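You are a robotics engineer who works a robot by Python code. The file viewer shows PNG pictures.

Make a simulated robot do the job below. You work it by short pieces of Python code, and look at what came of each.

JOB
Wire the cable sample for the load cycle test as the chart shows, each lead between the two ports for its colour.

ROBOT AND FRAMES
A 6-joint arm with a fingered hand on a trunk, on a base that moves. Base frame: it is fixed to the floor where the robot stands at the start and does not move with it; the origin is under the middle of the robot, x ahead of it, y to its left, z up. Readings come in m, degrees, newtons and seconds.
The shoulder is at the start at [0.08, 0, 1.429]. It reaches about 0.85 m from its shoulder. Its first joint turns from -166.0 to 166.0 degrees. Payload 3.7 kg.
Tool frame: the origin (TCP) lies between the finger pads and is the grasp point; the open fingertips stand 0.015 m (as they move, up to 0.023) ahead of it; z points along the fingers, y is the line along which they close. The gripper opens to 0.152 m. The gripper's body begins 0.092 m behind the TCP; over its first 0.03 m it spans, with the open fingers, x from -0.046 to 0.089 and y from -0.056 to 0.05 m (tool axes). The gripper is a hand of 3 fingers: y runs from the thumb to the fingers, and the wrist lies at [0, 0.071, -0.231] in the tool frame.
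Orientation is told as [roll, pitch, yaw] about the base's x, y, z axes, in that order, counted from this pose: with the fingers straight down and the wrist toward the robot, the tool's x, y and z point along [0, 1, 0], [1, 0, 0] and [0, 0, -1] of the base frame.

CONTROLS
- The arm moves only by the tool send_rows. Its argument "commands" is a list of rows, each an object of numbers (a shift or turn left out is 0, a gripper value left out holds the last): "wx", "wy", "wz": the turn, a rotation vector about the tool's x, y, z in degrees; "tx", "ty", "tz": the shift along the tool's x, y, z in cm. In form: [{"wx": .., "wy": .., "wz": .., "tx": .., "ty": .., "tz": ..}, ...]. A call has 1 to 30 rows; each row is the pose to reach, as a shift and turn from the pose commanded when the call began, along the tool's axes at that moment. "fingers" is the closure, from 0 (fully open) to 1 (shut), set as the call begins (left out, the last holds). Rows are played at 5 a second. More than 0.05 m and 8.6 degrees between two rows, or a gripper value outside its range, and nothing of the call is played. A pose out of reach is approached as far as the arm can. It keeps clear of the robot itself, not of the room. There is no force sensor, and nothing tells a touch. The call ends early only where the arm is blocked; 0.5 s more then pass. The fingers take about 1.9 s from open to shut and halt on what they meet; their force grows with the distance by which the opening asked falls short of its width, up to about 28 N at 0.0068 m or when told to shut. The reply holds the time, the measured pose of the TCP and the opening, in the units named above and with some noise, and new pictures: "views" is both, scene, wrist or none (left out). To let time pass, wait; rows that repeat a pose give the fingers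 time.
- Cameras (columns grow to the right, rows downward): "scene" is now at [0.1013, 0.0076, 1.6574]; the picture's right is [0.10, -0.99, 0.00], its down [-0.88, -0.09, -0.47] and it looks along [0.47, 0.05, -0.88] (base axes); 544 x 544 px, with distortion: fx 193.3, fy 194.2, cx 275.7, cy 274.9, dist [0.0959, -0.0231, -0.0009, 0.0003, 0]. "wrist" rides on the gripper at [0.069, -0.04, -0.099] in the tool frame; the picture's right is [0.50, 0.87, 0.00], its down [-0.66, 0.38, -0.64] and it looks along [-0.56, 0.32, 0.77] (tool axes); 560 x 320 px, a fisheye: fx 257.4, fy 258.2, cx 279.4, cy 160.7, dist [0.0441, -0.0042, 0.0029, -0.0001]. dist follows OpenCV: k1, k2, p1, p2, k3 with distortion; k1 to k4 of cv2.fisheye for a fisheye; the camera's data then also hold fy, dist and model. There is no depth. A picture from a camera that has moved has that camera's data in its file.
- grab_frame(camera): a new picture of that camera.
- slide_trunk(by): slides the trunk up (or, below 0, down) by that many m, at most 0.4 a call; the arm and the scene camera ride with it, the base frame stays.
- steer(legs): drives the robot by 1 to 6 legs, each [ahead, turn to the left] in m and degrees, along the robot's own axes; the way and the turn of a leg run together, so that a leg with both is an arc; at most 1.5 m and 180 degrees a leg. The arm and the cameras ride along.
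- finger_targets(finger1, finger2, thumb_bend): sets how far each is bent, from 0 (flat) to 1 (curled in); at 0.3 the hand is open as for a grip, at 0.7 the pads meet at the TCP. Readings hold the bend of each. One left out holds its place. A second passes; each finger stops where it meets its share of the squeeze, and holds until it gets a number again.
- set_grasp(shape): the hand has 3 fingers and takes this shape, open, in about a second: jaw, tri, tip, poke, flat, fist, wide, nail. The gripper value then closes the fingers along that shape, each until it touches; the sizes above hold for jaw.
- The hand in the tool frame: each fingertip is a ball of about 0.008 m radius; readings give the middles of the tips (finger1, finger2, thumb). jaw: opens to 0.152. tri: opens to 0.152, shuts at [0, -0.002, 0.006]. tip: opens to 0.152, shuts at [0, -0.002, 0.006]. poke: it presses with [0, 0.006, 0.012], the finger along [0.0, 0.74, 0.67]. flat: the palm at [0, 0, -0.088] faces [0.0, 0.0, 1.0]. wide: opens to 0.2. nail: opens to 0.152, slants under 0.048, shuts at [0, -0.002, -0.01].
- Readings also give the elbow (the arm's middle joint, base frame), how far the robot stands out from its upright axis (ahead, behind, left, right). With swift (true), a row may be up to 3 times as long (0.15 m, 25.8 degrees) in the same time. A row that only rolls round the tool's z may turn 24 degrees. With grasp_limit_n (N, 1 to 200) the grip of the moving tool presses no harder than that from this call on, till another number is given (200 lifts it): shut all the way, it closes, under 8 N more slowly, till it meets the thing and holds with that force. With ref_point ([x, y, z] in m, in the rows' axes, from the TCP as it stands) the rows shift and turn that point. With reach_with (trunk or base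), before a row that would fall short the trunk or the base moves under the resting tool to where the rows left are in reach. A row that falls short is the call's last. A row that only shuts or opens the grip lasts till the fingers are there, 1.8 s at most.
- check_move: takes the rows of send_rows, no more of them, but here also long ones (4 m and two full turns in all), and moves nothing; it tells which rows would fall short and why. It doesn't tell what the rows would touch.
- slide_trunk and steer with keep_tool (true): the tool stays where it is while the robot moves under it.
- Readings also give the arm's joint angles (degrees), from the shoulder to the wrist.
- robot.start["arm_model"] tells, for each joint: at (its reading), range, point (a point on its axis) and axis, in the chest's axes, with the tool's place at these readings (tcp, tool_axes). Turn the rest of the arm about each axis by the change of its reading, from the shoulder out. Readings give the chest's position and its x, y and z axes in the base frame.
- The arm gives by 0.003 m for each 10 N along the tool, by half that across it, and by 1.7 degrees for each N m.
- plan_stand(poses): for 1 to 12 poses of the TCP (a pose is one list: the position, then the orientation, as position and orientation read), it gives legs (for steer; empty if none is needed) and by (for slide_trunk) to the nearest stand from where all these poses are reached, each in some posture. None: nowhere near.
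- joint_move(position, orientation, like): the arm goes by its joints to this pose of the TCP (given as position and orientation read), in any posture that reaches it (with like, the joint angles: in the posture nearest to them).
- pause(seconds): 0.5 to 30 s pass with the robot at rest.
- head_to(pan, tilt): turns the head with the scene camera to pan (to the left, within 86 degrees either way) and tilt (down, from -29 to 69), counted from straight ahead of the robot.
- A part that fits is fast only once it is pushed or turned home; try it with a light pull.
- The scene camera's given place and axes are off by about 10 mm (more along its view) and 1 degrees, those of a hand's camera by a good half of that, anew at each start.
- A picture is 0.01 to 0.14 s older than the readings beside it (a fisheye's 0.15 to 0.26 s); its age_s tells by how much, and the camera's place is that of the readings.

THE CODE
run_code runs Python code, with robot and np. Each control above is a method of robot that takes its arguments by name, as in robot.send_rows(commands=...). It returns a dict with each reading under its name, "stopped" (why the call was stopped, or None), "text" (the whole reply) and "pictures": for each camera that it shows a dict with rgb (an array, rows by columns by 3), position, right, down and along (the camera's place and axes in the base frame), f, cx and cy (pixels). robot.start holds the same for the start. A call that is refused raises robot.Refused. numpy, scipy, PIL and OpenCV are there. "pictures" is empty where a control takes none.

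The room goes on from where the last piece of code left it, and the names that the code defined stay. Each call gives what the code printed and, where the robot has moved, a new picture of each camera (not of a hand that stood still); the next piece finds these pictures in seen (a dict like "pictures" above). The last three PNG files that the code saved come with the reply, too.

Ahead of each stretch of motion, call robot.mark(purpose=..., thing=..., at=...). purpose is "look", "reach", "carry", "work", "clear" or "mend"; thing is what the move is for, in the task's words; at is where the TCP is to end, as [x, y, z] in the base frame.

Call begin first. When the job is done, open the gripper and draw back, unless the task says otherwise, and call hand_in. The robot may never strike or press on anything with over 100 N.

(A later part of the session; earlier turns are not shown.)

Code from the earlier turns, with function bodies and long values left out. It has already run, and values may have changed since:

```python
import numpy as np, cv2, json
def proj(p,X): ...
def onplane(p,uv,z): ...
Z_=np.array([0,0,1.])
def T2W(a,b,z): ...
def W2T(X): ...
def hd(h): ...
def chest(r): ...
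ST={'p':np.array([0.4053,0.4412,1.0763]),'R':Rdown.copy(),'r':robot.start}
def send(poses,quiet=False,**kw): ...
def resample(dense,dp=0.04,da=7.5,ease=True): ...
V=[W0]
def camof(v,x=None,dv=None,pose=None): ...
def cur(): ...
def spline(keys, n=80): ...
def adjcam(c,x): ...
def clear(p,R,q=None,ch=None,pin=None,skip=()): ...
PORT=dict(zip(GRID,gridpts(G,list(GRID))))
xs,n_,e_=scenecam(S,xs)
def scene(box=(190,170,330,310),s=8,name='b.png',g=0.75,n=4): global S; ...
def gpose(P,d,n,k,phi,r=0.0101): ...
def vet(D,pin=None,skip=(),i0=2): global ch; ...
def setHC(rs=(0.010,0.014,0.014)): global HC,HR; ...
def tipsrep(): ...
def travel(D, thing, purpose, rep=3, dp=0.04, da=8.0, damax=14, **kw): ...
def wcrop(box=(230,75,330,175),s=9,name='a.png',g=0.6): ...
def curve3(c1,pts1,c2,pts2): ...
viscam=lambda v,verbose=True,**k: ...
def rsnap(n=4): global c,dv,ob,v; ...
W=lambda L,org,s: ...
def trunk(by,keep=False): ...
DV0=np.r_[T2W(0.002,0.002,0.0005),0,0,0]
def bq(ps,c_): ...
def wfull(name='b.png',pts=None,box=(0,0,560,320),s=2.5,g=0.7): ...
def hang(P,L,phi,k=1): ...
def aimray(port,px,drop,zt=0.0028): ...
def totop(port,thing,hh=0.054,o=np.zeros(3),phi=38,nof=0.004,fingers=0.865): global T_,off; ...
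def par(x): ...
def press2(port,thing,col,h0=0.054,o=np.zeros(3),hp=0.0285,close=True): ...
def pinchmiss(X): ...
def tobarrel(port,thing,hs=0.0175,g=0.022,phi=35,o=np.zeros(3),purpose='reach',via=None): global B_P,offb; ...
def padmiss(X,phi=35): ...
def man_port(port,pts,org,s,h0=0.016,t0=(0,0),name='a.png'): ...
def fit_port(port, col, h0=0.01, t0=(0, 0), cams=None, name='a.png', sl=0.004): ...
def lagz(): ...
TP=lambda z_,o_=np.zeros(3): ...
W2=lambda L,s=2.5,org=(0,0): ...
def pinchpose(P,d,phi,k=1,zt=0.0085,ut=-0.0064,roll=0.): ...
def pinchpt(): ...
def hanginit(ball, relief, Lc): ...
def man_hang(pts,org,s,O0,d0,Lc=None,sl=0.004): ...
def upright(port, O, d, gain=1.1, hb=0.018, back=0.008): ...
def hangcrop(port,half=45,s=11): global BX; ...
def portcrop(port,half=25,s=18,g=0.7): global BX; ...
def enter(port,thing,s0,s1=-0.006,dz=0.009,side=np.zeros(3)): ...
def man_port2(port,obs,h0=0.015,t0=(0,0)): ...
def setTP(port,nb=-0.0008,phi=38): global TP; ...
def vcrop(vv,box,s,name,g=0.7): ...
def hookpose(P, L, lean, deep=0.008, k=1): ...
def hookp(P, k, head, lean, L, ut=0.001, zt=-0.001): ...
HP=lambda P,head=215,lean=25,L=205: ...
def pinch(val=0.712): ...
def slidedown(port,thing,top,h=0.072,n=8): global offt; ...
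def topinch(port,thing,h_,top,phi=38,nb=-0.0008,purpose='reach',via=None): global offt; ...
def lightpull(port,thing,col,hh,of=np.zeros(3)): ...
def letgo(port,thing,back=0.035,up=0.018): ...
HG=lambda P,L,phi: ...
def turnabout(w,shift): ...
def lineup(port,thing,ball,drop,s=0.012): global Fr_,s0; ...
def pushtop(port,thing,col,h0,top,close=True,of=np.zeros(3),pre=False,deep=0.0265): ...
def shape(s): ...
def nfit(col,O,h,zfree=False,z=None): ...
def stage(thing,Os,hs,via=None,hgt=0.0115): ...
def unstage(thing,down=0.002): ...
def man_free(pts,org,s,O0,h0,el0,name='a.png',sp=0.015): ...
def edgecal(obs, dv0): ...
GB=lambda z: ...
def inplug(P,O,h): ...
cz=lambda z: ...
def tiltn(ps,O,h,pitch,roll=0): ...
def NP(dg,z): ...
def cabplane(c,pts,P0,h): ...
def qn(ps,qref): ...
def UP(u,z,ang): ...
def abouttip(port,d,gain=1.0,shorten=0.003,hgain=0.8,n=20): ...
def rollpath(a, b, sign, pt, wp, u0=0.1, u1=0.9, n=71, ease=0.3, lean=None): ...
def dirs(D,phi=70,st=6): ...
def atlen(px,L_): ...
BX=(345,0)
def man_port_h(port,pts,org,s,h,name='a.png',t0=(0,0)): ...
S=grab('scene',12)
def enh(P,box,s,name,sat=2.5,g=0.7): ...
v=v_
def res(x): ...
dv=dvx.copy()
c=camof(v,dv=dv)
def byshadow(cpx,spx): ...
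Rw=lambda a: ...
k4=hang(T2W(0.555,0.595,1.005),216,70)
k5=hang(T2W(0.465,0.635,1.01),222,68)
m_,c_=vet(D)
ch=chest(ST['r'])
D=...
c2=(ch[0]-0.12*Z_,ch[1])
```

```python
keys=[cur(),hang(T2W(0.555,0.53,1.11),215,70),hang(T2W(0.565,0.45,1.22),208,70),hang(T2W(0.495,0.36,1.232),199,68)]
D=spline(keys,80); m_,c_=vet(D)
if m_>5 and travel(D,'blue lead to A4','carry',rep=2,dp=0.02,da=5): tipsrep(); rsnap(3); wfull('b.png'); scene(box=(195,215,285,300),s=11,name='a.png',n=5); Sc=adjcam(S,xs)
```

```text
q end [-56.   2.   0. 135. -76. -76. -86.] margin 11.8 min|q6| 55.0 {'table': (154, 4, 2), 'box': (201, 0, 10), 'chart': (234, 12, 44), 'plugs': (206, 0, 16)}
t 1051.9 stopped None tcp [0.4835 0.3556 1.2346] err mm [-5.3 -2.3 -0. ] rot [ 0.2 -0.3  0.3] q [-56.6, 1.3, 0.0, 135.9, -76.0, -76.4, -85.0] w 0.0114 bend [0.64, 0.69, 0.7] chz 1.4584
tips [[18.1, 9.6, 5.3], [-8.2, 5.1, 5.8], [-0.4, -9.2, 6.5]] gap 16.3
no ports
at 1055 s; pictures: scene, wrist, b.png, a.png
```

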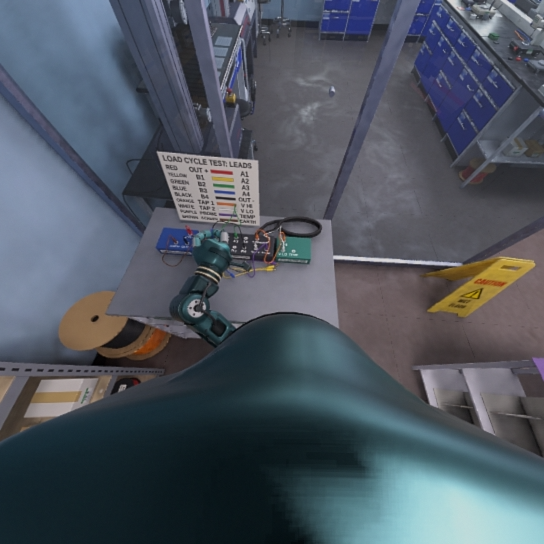

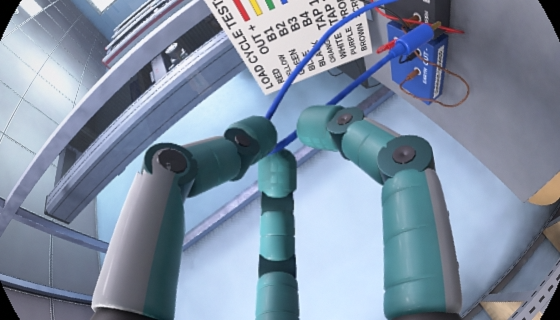

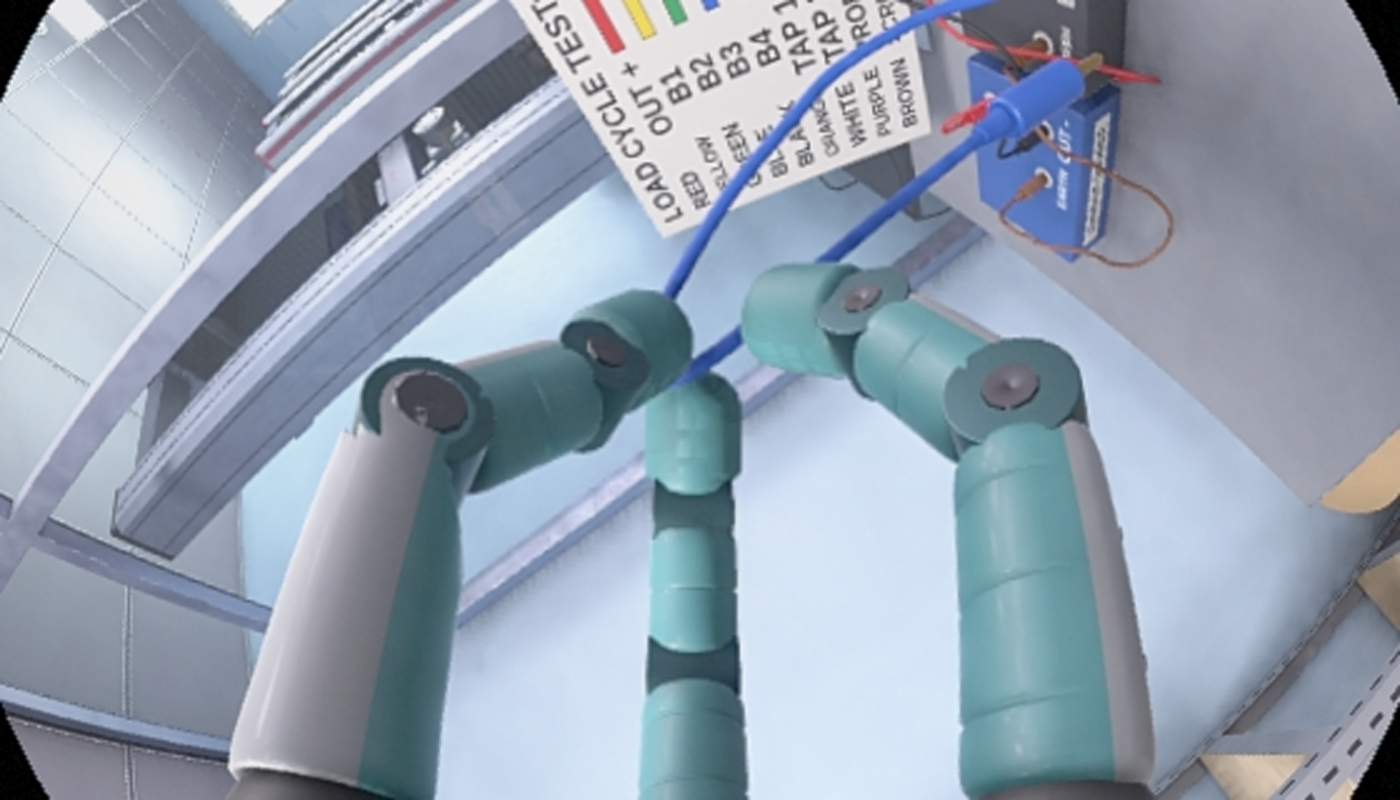

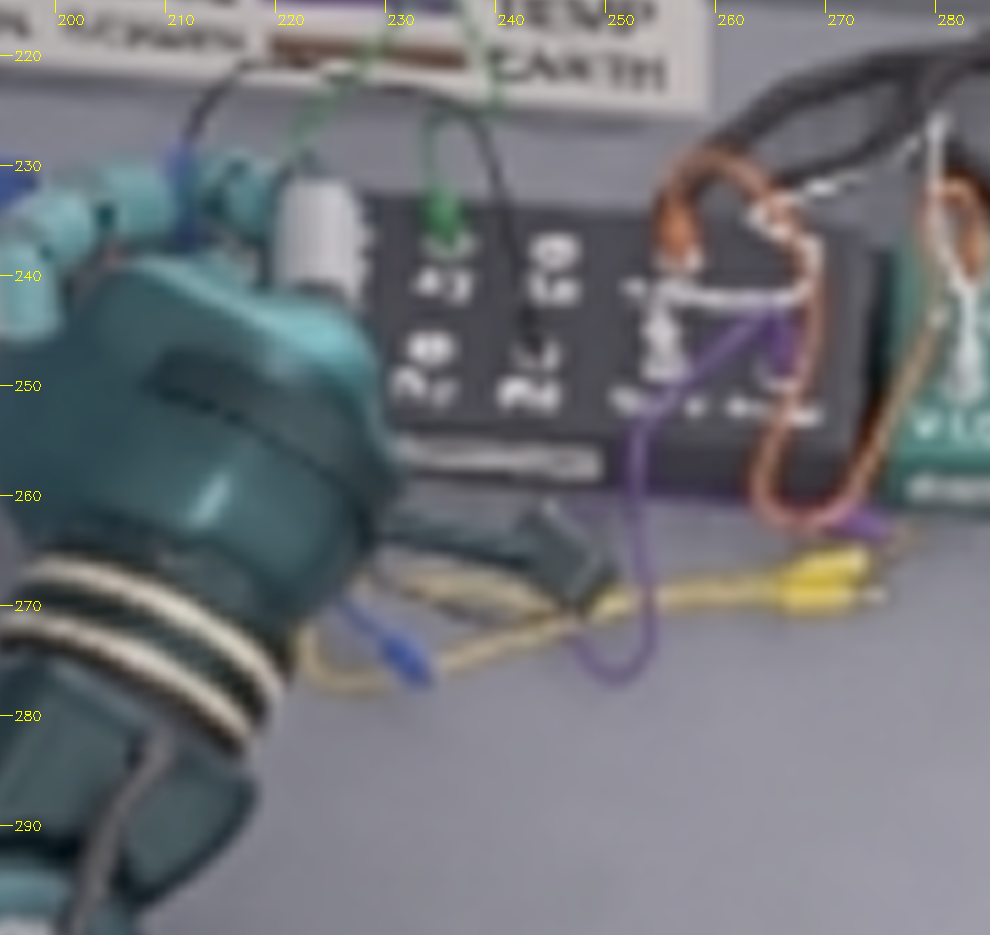

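```python
vv=[x for x in V if abs(x['r']['time']-1031.7)<0.3][-1]; cv_=viscam(vv)[0]
blk=W2([(775,73),(730,108),(690,138),(650,160),(625,175),(612,210),(640,262),(700,295)])
sblk=W([(537,360),(530,290),(515,210),(500,150),(475,108),(430,90),(360,80),(300,66),(240,68),(200,105),(185,150)],(195,215),11)
print(curve3(cv_,blk,Sc,sblk).round(3))
print('blue2',W2T(onplane(Sc,np.array([(233.5,277.)]),0.84)).round(3), W2T(pinchpt()).round(3))
for nm,px in dict(Uapex=(222.5,274),Unear=(227,277.5),yfar=(232,267.5),y1=(273,266),y2=(273,269),P1=(276,263),pbulge=(251,277)).items(): print(nm,W2T(onplane(Sc,np.array([px],float),0.83)[0]).round(3))
```

```text
rings {'B2': 21, 'B3': 23, 'B4': 27, 'A3': 15, 'A4': 36} dv [-0.6 -1.3 -1.3] [0.06 0.07 0.08] med 0.14 actual-cmd [-4.6 -1.1  1.9]
[[0.692 0.334 0.91  0.038]
 [0.686 0.33  0.945 0.025]
 [0.859 0.457 0.866 0.033]
 [0.695 0.333 0.985 0.013]
 [0.702 0.336 0.996 0.033]
 [0.677 0.327 1.017 0.008]
 [0.625 0.31  1.037 0.021]
 [0.59  0.3   1.039 0.083]]
blue2 [[0.541 0.369 0.84 ]] [0.497 0.361 1.237]
Uapex [0.557 0.429 0.83 ]
Unear [0.54  0.403 0.83 ]
yfar [0.598 0.389 0.83 ]
y1 [0.627 0.18  0.83 ]
y2 [0.609 0.179 0.83 ]
P1 [0.646 0.166 0.83 ]
pbulge [0.554 0.285 0.83 ]
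at 1055 s; pictures: none, as the robot has not moved
```

```python
c356=viscam(V[356])[0]; c359=viscam(V[359])[0]
print(curve3(c356,W2([(905,437),(850,480),(795,517),(780,550),(820,600),(950,627)]),cv_,blk).round(3))
print(curve3(c359,W2([(905,510),(880,560),(850,605),(790,668),(745,712)]),cv_,blk).round(3))
```

```text
rings {'B4': 24, 'TAP2': 27, 'PROBE': 29, 'A1': 8, 'A4': 7, 'TAP1': 15} dv [ 0.1 -0.2  0.4] [ 0.19 -0.11  0.21] med 0.13 actual-cmd [-3.2 -0.7  0.9]
rings {'PROBE': 24, 'A1': 18, 'A2': 25, 'A3': 27, 'A4': 29, 'TAP1': 5} dv [ 0.2 -0.4  1.9] [ 0.15 -0.02  0.09] med 0.17 actual-cmd [-3.3  0.3  2.6]
[[0.708 0.346 0.948 0.08 ]
 [0.714 0.346 0.975 0.007]
 [0.739 0.368 0.988 0.007]
 [0.782 0.428 0.979 0.042]
 [0.725 0.4   1.001 0.99 ]
 [0.624 0.285 1.034 0.355]]
[[0.698 0.339 0.905 0.02 ]
 [0.698 0.339 0.926 0.117]
 [0.702 0.342 0.945 0.137]
 [0.824 0.54  0.94  0.05 ]
 [0.753 0.402 0.99  0.075]]
at 1055 s; pictures: none, as the robot has not moved
```

```python
k=hang(T2W(0.46,0.48,1.205),206,66); D=spline([cur(),k],30); m_,c_=vet(D)
if m_>5:
    robot.mark(purpose='carry',thing='blue lead to A4',at=(k[0]-0.12*Z_).tolist()); send(resample(D,dp=0.022,da=4)+[k]); trunk(-0.12); tipsrep(); rsnap(3); wfull('b.png'); scene(box=(160,200,270,300),s=10,name='a.png',n=5); Sc=adjcam(S,xs)
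```

```text
q end [-70.  10.   0. 119. -81. -81. -78.] margin 11.8 min|q6| 76.0 {'table': (287, 22, 2), 'box': (359, 0, 29), 'chart': (312, 12, 2), 'plugs': (352, 0, 14)}
t 1057.1 stopped None tcp [0.448  0.4767 1.2078] err mm [-6.2 -0.5 -0. ] rot [0.2 0.  0.3] q [-70.5, 9.8, 0.0, 119.9, -81.1, -81.1, -78.1] w 0.0114 bend [0.64, 0.69, 0.7] chz 1.4584
t 1059.5 stopped None tcp [0.4495 0.4761 1.0902] err mm [-4.8 -1.   0.7] rot [0.2 0.  0.2] q [-70.4, 9.8, 0.0, 119.9, -81.0, -81.0, -78.0] w 0.0114 bend [0.64, 0.69, 0.7] chz 1.3401
tips [[18.1, 9.6, 5.3], [-8.2, 5.1, 5.8], [-0.4, -9.2, 6.5]] gap 16.3
no ports
at 1060 s; pictures: scene, wrist, b.png, a.png
```

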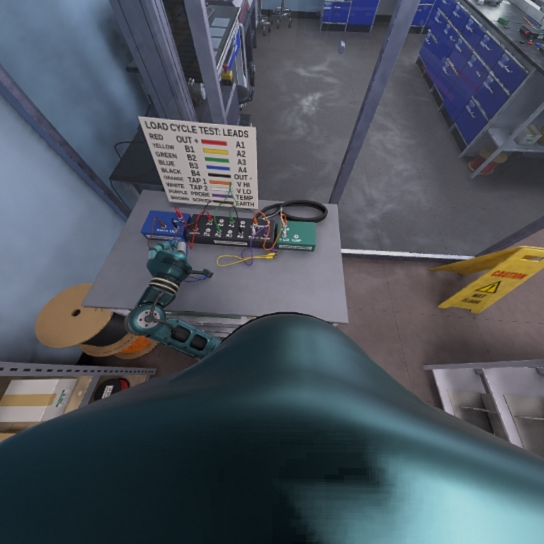

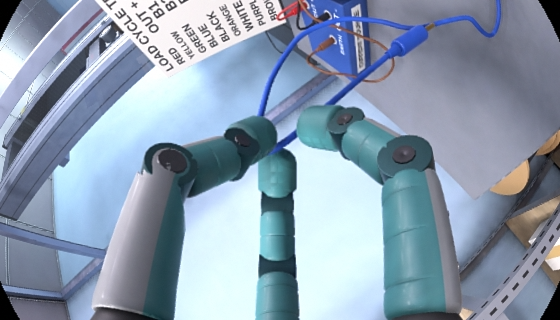

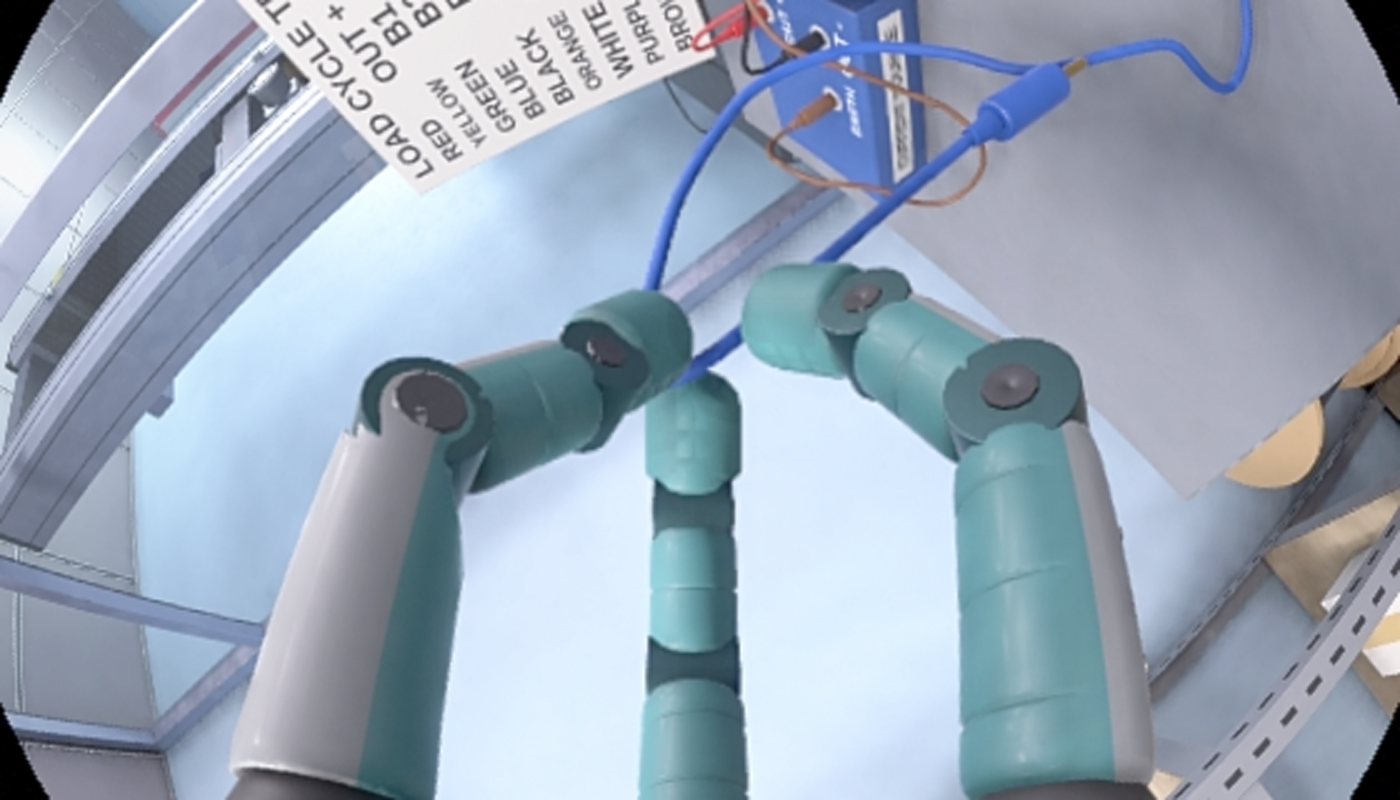

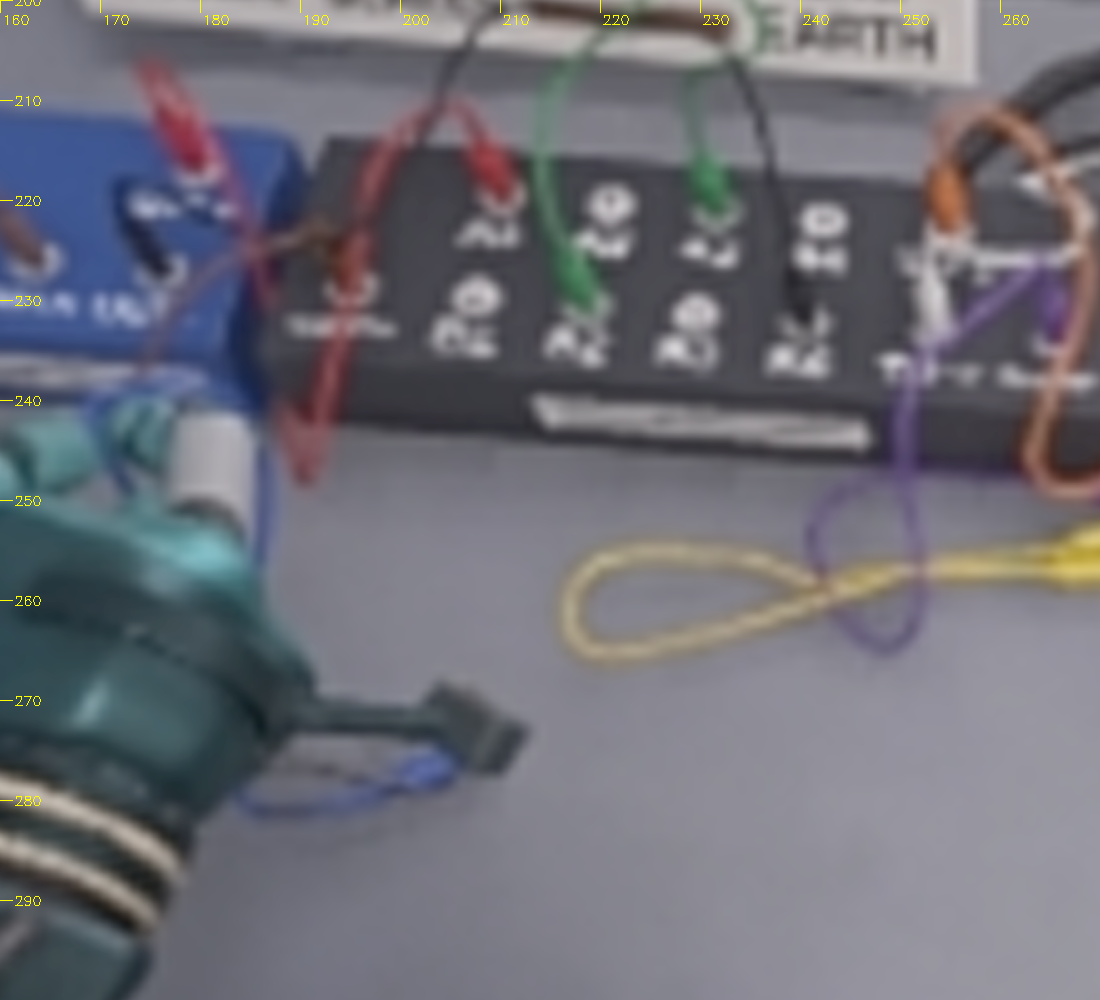

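```python
LL=206; ch=chest(ST['r'])
keys=[cur(),hang(T2W(0.58,0.385,1.098),206,62),hang(T2W(0.68,0.315,1.10),206,58),hang(T2W(0.735,0.318,1.088),206,56),hang(T2W(0.752,0.330,1.060),206,55)]
D=spline(keys,80); m_,c_=vet(D)
if m_>5 and travel(D,'blue lead to A4','carry',rep=5,dp=0.018,da=4): tipsrep(); rsnap(4); wfull('b.png'); hangcrop('A4'); scene(box=(180,180,280,290),s=10,name='c.png',n=5); Sc=adjcam(S,xs)
```

```text
q end [ -21.   31.    0.   90.  -39.  -49. -100.] margin 22.7 min|q6| 49.0 {'table': (160, 22, 41), 'box': (154, 2, 79), 'chart': (49, 14, 78), 'plugs': (116, 2, 79)}
t 1065.1 stopped None tcp [0.7409 0.328  1.0621] err mm [-5.9  0.6 -1.9] rot [ 0.1 -0.2  0.2] q [-21.2, 29.9, 0.0, 90.7, -39.0, -49.1, -100.4] w 0.0114 bend [0.64, 0.69, 0.7] chz 1.3401
tips [[18.1, 9.6, 5.3], [-8.2, 5.1, 5.8], [-0.4, -9.2, 6.5]] gap 16.3
rings {'SCREEN': 15, 'B1': 17, 'B2': 25, 'B3': 21, 'B4': 27, 'A1': 22, 'A2': 16, 'A3': 26, 'A4': 18} dv [ 1.2 -1.1 -0.3] [ 0.23 -0.04  0.27] med 0.14 actual-cmd [-5.1 -0.6 -1.5]
(np.int64(365), 0)
at 1065 s; pictures: scene, wrist, b.png, a.png, c.png
```

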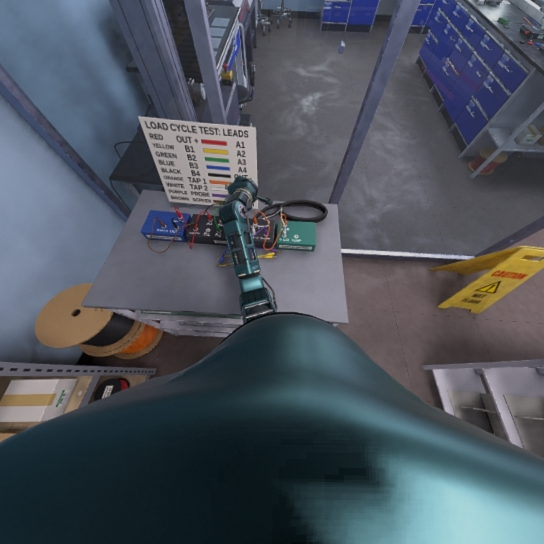

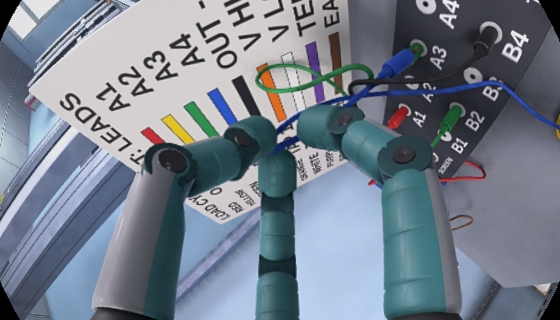

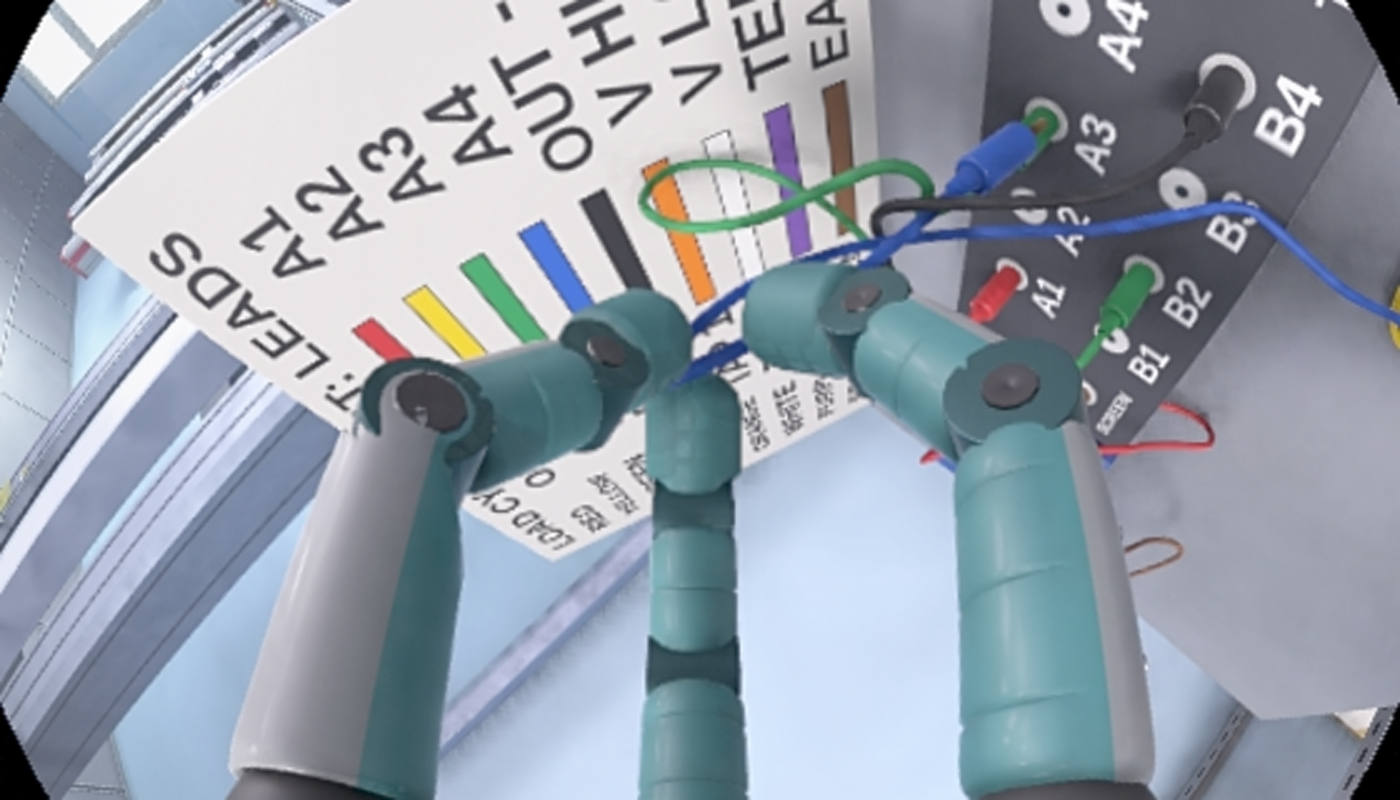

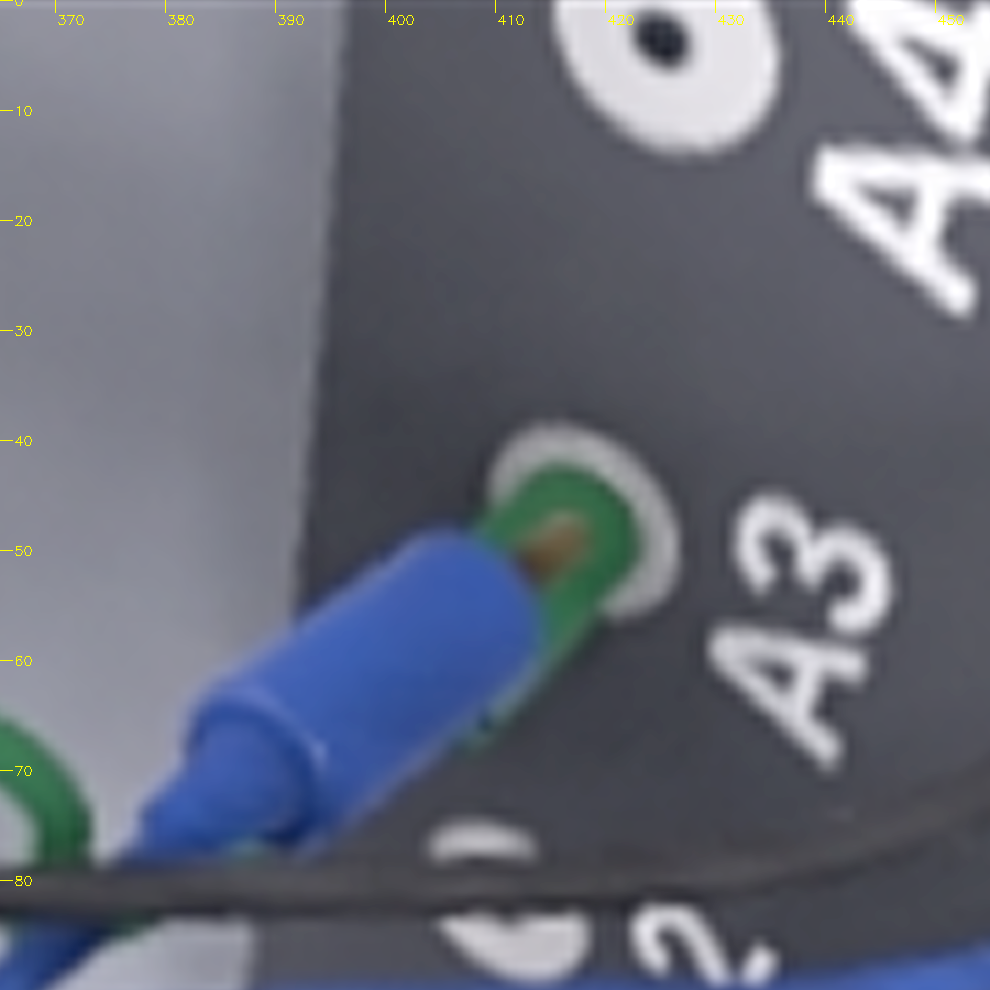

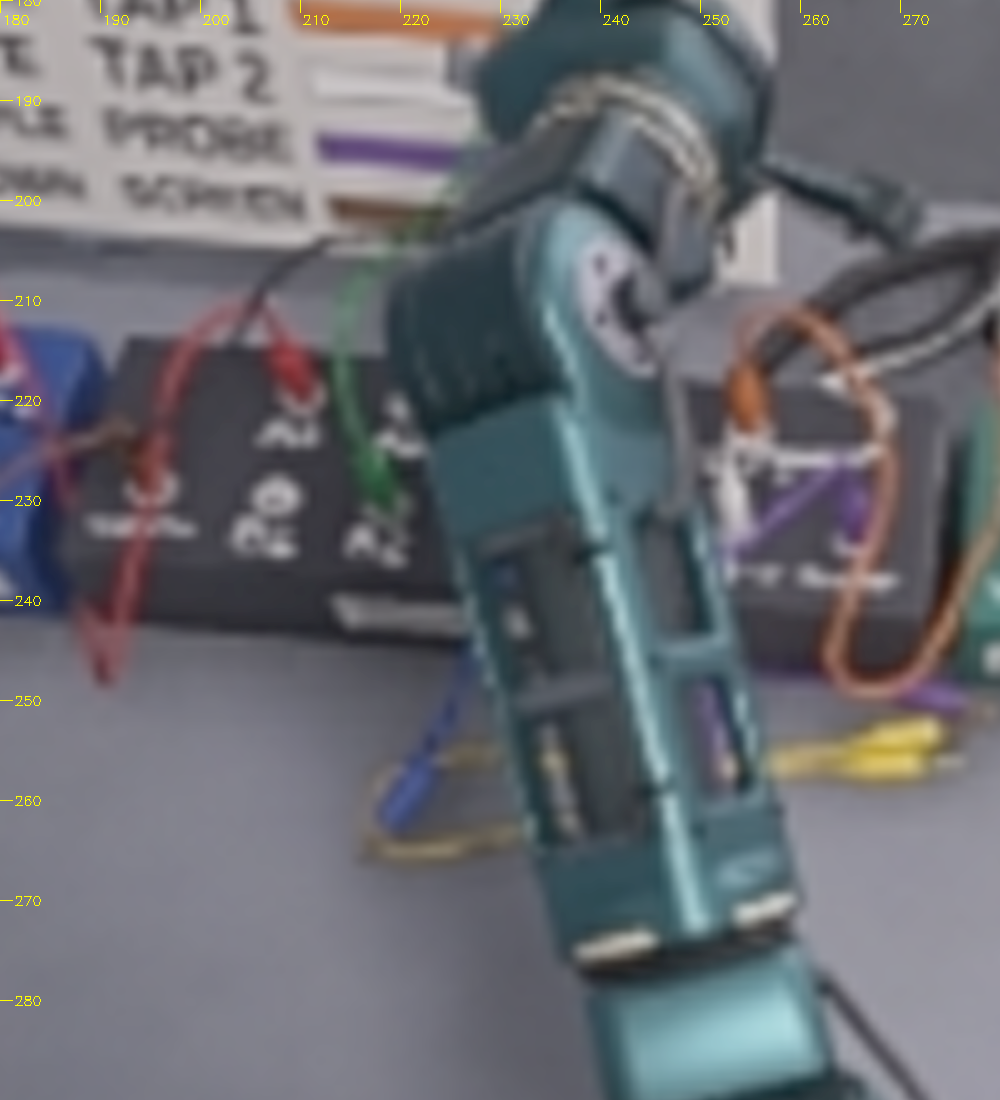

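```python
pts={'side':[(380,562),(300,617),(235,668),(490,708),(420,765),(345,822)],'front':[(425,532),(470,535),(520,580),(543,630)],'back':[(190,735),(215,697),(260,700),(320,752),(325,820)],'pin':[(520,545),(555,585)],'apex':[(575,515),(590,535)]}
O0=atlen((407,56),0.137); Bk=atlen((388,70),0.109); d0=(O0-Bk)/np.linalg.norm(O0-Bk)
O,d=man_hang(pts,BX,11,O0,d0,0.137,0.004); ball=O+0.0162*d; print(W2T(ball-PORT['A4'])*1000,W2T(pinchpt()))
wcrop((290,50,410,130),10,'b.png',0.7)
```

```text
manfit [ 1.   0.9 -1.7 -0.5 -2.7] sd [1.4 1.  1.8 0.8 1.1] rms 0.42
O [0.7462 0.3589 0.9257] from pinch [-0.005   0.0274 -0.1361] 0.139 tilt [-2.6  7.4]
[-12.8868  22.442   36.6552] [0.7512 0.3315 1.0619]
at 1065 s; pictures: a.png, b.png
```

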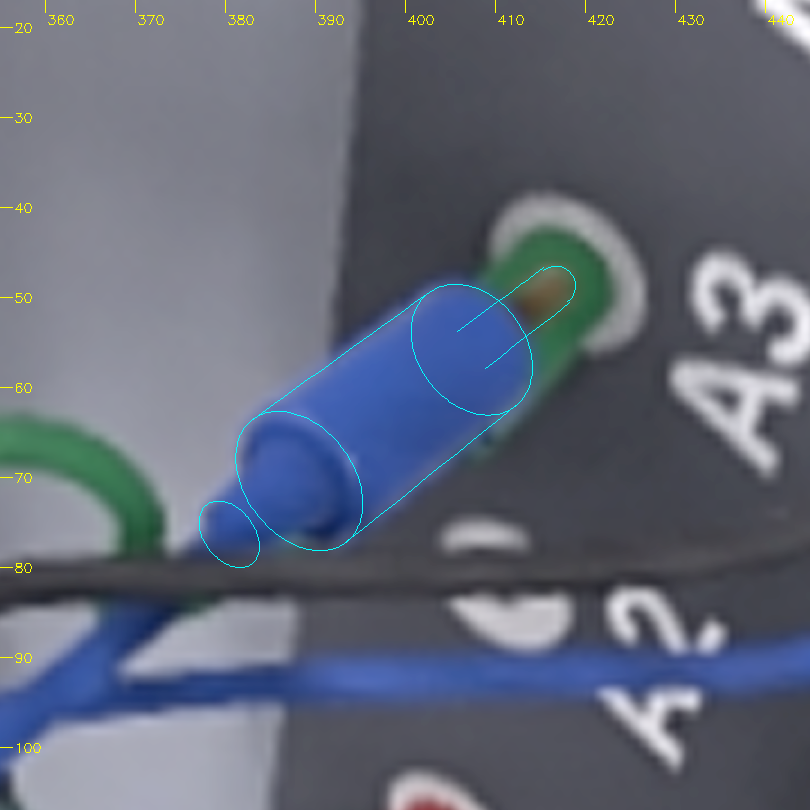

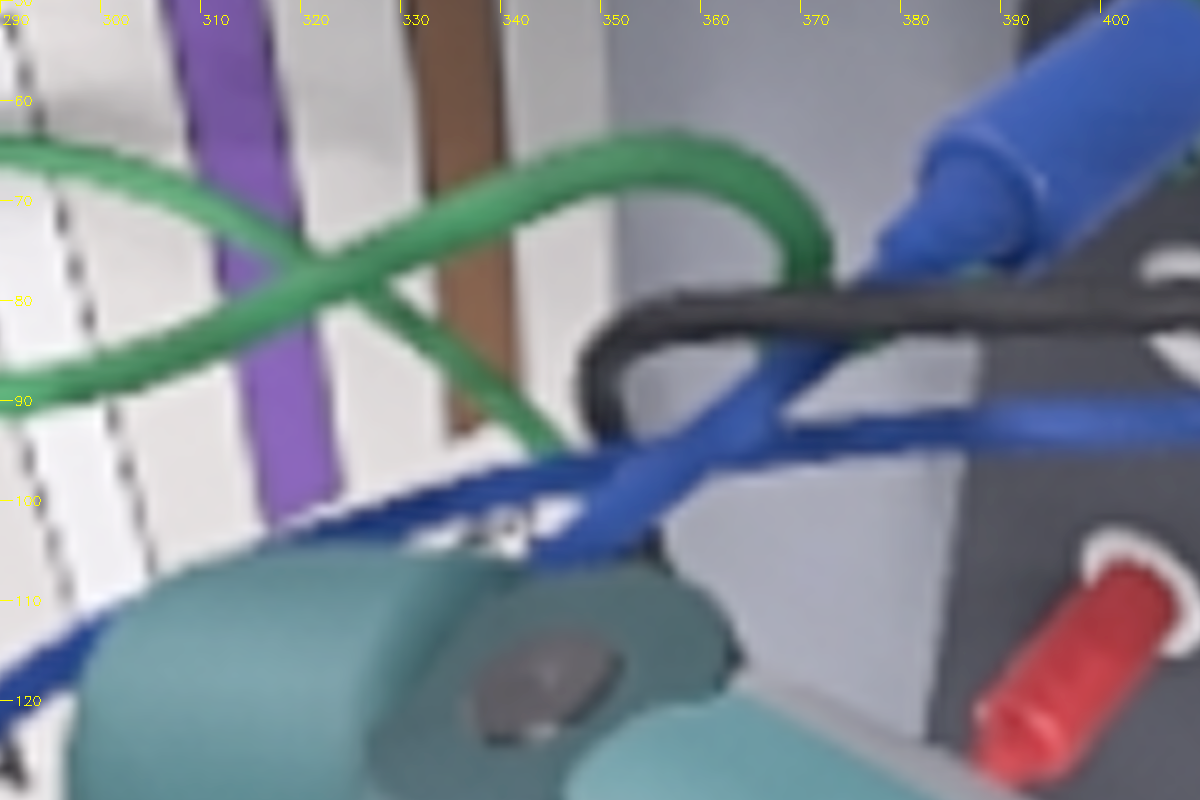

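```python
v_,c_0,dv_=v,c,dv
v=[x for x in V if abs(x['r']['time']-1059.5)<0.6][-1]; dv=DV0.copy(); c=camof(v,dv=dv)
print(W2T(atlen(W2([(1057,80)])[0],0.138)-pinchpt()),W2T(atlen(W2([(995,120)])[0],0.11)-pinchpt()))
v,c,dv=v_,c_0,dv_
```

```text
[ 0.0107  0.0123 -0.1371] [ 0.0109  0.0106 -0.109 ]
at 1065 s; pictures: none, as the robot has not moved
```

```python
keys=[cur(),hang(T2W(0.695,0.335,1.078),206,56),hang(T2W(0.655,0.318,1.088),206,58),hang(T2W(0.662,0.292,1.088),206,58),hang(T2W(0.72,0.294,1.078),206,57),hang(T2W(0.745,0.312,1.058),206,56)]
D=spline(keys,100); m_,c_=vet(D)
if m_>5 and travel(D,'blue lead round the black one','mend',rep=5,dp=0.012,da=4): tipsrep(); rsnap(4); wfull('b.png'); hangcrop('A4')
```

```text
q end [ -19.   28.    0.   93.  -37.  -48. -102.] margin 29.5 min|q6| 48.0 {'table': (157, 22, 58), 'box': (151, 2, 99), 'chart': (54, 14, 2), 'plugs': (112, 2, 99)}
t 1070.4 stopped None tcp [0.7361 0.3099 1.0614] err mm [-3.7  0.5 -0.5] rot [ 0.5 -0.2  0.3] q [-19.1, 27.4, 0.0, 94.1, -36.2, -48.0, -102.3] w 0.0114 bend [0.64, 0.69, 0.7] chz 1.3401
tips [[18.1, 9.6, 5.3], [-8.2, 5.1, 5.8], [-0.4, -9.2, 6.5]] gap 16.3
rings {'B1': 17, 'B2': 25, 'B3': 17, 'B4': 27, 'A1': 15, 'A2': 29, 'A3': 10, 'A4': 36} dv [ 1.  -2.7 -1. ] [0.13 0.01 0.3 ] med 0.11 actual-cmd [-4.6 -0.7 -0.5]
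(np.int64(358), 0)
at 1071 s; pictures: scene, wrist, b.png, a.png
```

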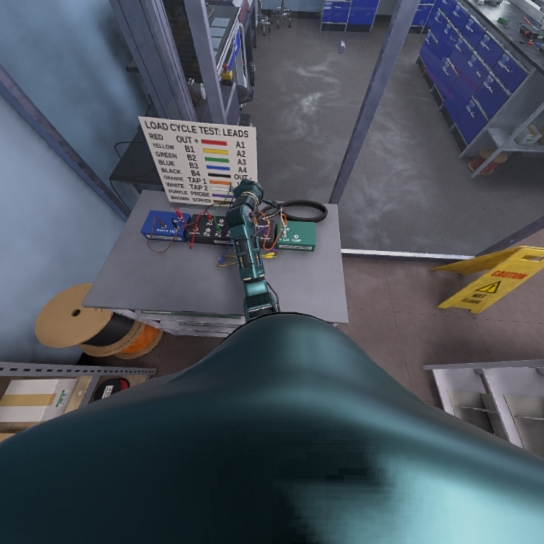

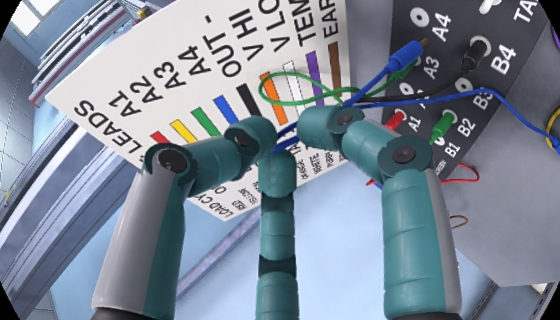

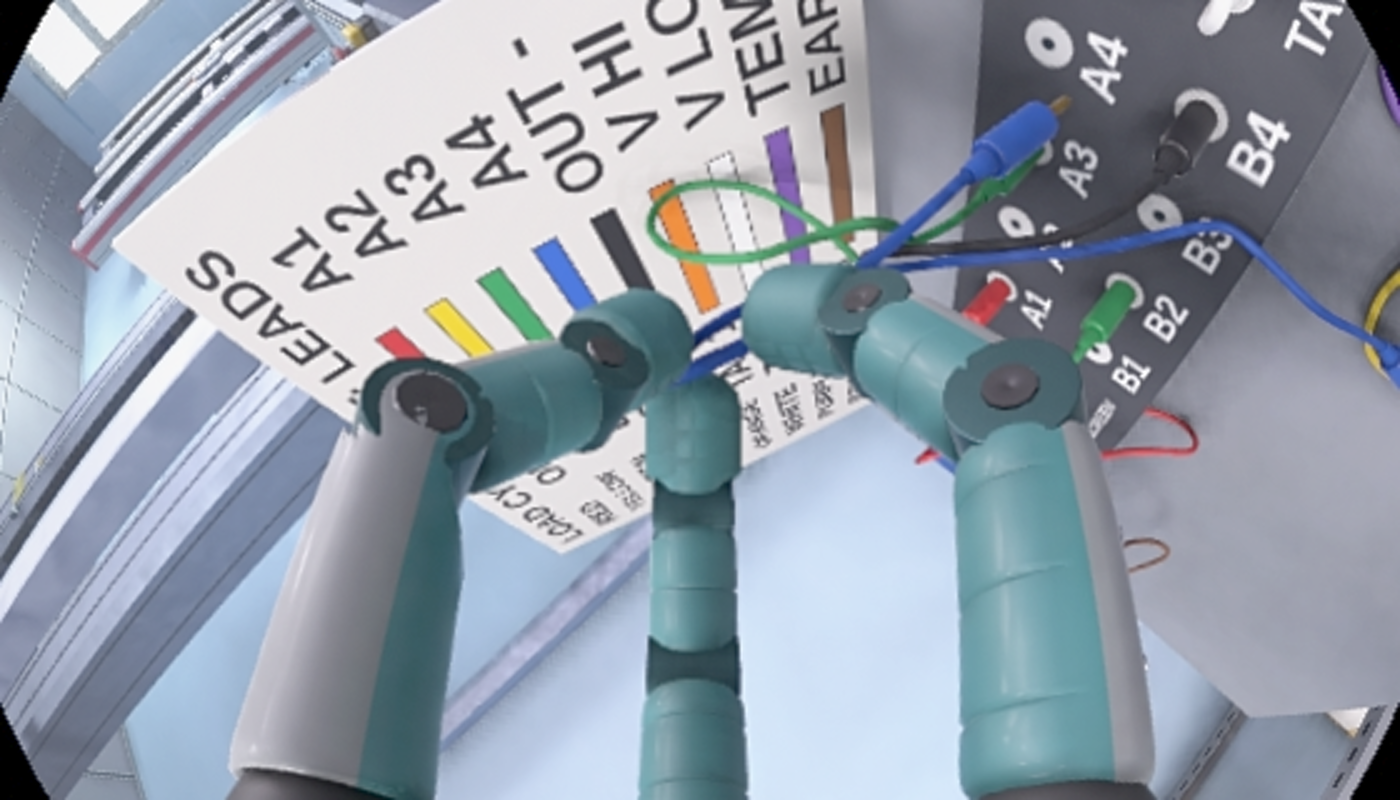

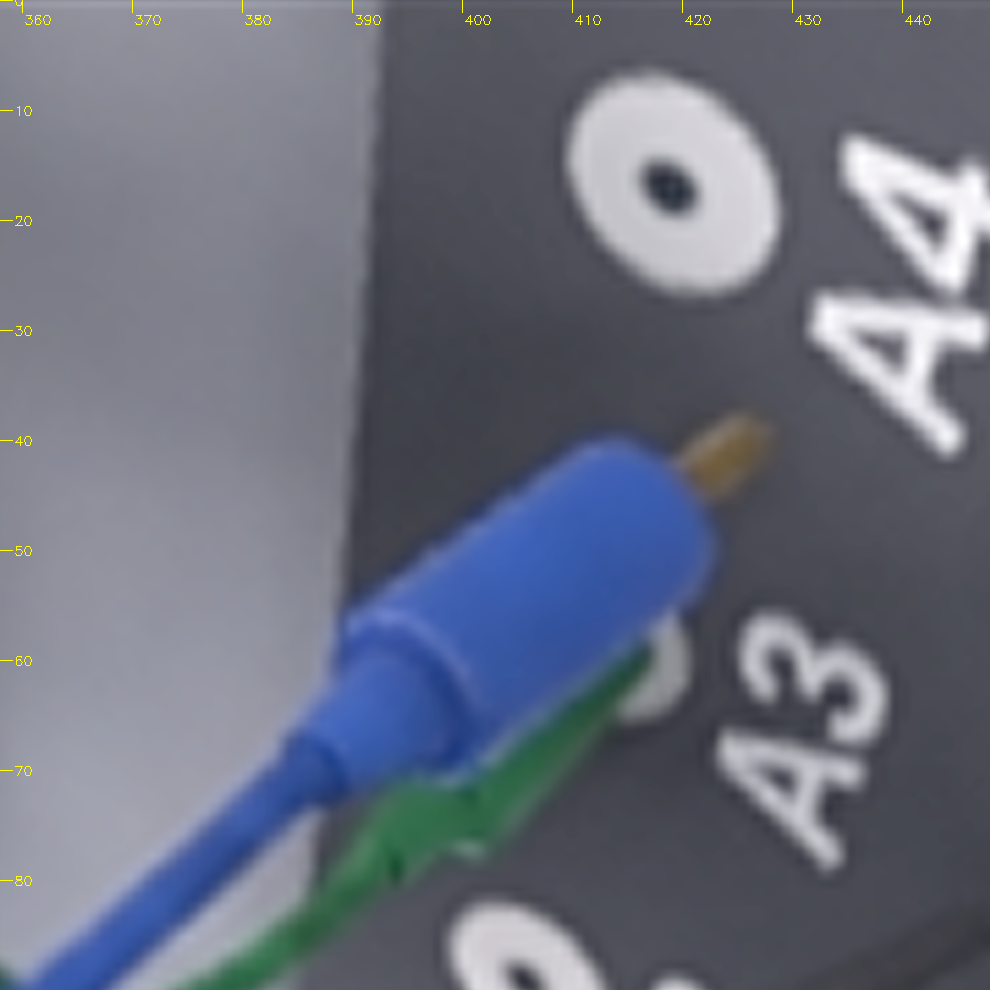

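```python
pts={'side':[(555,462),(460,528),(375,595),(665,612),(580,675),(490,742)],'front':[(595,438),(635,441),(690,482),(716,545)],'back':[(338,650),(358,612),(405,615),(462,680),(470,755)],'pin':[(680,457),(715,500)],'apex':[(748,412),(770,435)],'rel':[(283,745),(335,797)]}
O0=atlen((415.5,47),0.138); Bk=atlen((394.5,62.5),0.11); d0=(O0-Bk)/np.linalg.norm(O0-Bk)
O,d=man_hang(pts,BX,11,O0,d0,0.138,0.003); ball=O+0.0162*d; print(W2T(ball-PORT['A4'])*1000,proj(c,ball),pinchpt()[2]-ball[2])
```

```text
manfit [ 3.1  2.7 -4.6 -1.6 -2.6] sd [1.  0.8 1.4 0.8 1.2] rms 0.38
O [0.738  0.335  0.9197] from pinch [-0.0066  0.0216 -0.1412] 0.143 tilt [-5.2  3. ]
[-21.7867  -2.7049  30.602 ] [[426.3311  39.5011]] 0.15734980808931565
at 1071 s; pictures: a.png
```

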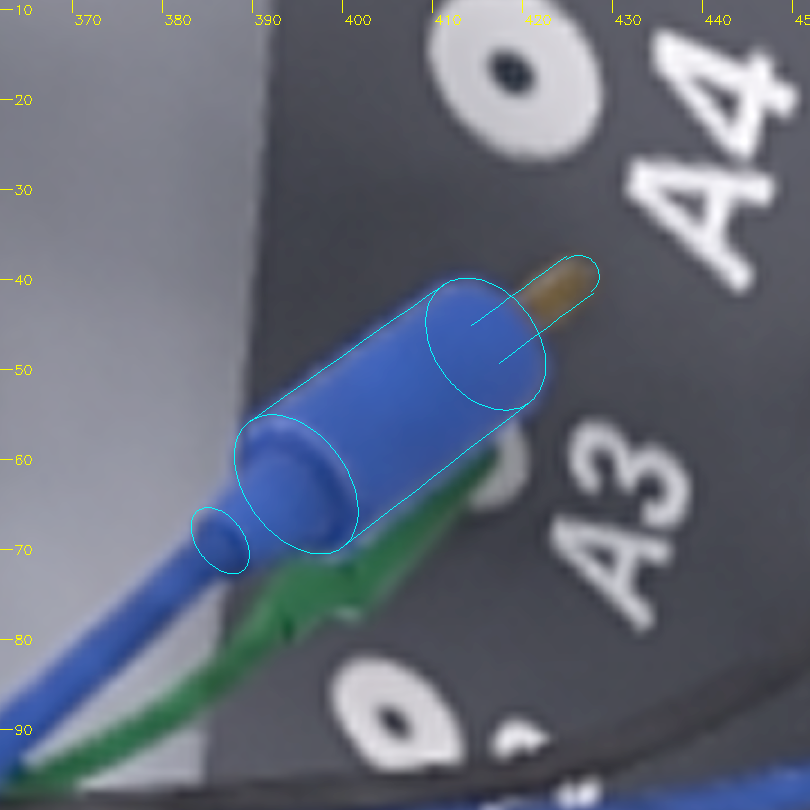

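```python
lineup('A4','blue lead',(426.2,39.6),0.154,s=0.009); tipsrep()
```

```text
ball rel port [-21.7  -2.5  30.5] off the line [ 14.1 -14.2  -5.9] ray [ 0.27  0.59 -0.77] s0 28.4
t 1073.1 stopped None tcp [0.7554 0.308  1.0396] err mm [-3.6  1.4 -1.5] rot [ 0.5 -0.2  0.3] q [-18.0, 29.0, 0.0, 86.4, -38.6, -42.5, -98.1] w 0.0114 bend [0.64, 0.69, 0.7] chz 1.3401
rings {'B1': 19, 'B2': 16, 'B3': 21, 'B4': 27, 'TAP2': 6, 'A1': 11, 'A2': 29, 'A3': 20, 'A4': 33} dv [ 0.2 -1.3 -1. ] [0.15 0.01 0.29] med 0.11 actual-cmd [-4.1 -0.3 -0.6]
(399, 17) port px [428.2  37.9]
tips [[18.1, 9.6, 5.3], [-8.2, 5.1, 5.8], [-0.4, -9.2, 6.5]] gap 16.3
at 1073 s; pictures: scene, wrist, a.png
```

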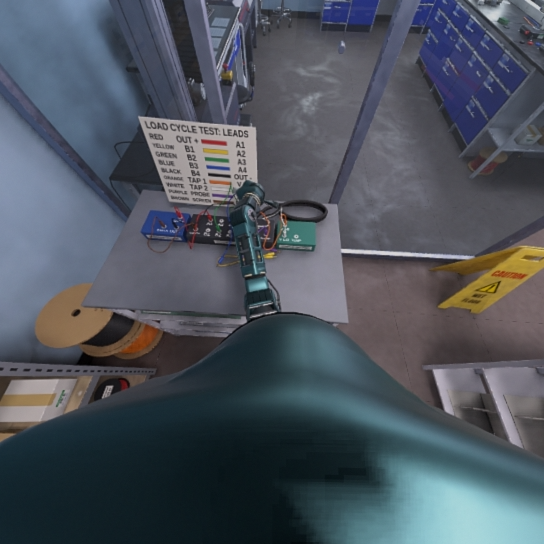

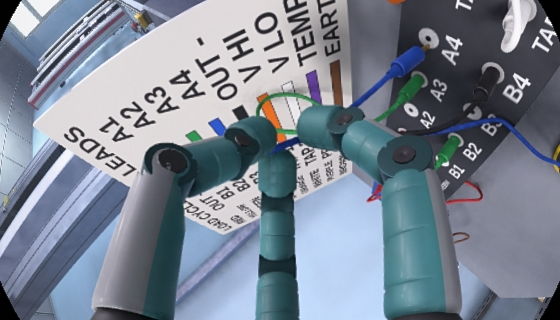

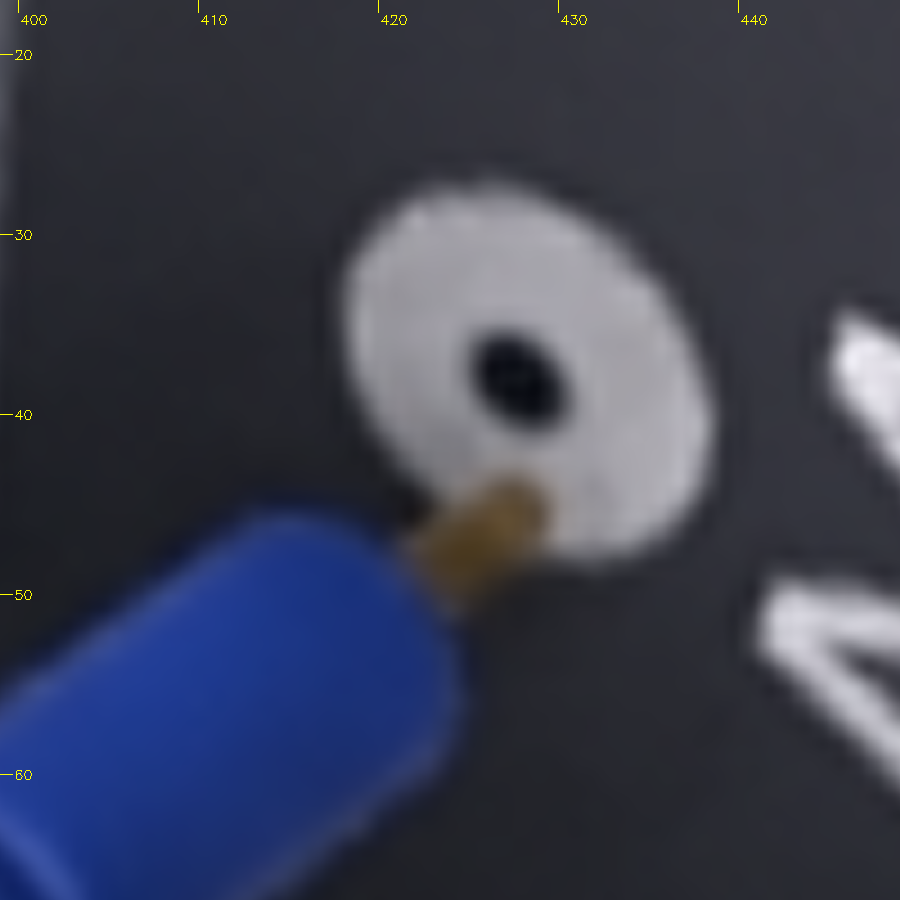

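```python
lineup('A4','blue lead',(427.2,45.9),0.154,s=0.006); tipsrep()
```

```text
ball rel port [-4.   0.7  9.7] off the line [ 2.5 -4.2 -2.5] ray [ 0.25  0.6  -0.76] s0 5.8
t 1075.6 stopped None tcp [0.7584 0.3047 1.0378] err mm [-3.1  2.4 -1. ] rot [ 0.5 -0.2  0.3] q [-17.4, 29.1, 0.0, 85.7, -38.3, -41.7, -98.2] w 0.0114 bend [0.64, 0.69, 0.7] chz 1.3401
rings {'B1': 18, 'B2': 14, 'B3': 23, 'B4': 27, 'TAP2': 12, 'A1': 10, 'A2': 27, 'A3': 26, 'A4': 29} dv [ 1.  -0.5 -1.9] [0.16 0.   0.32] med 0.1 actual-cmd [-4.  -0.  -0.6]
(400, 24) port px [428.8  44.2]
tips [[18.1, 9.6, 5.3], [-8.2, 5.1, 5.8], [-0.4, -9.2, 6.5]] gap 16.3
at 1076 s; pictures: scene, wrist, a.png
```

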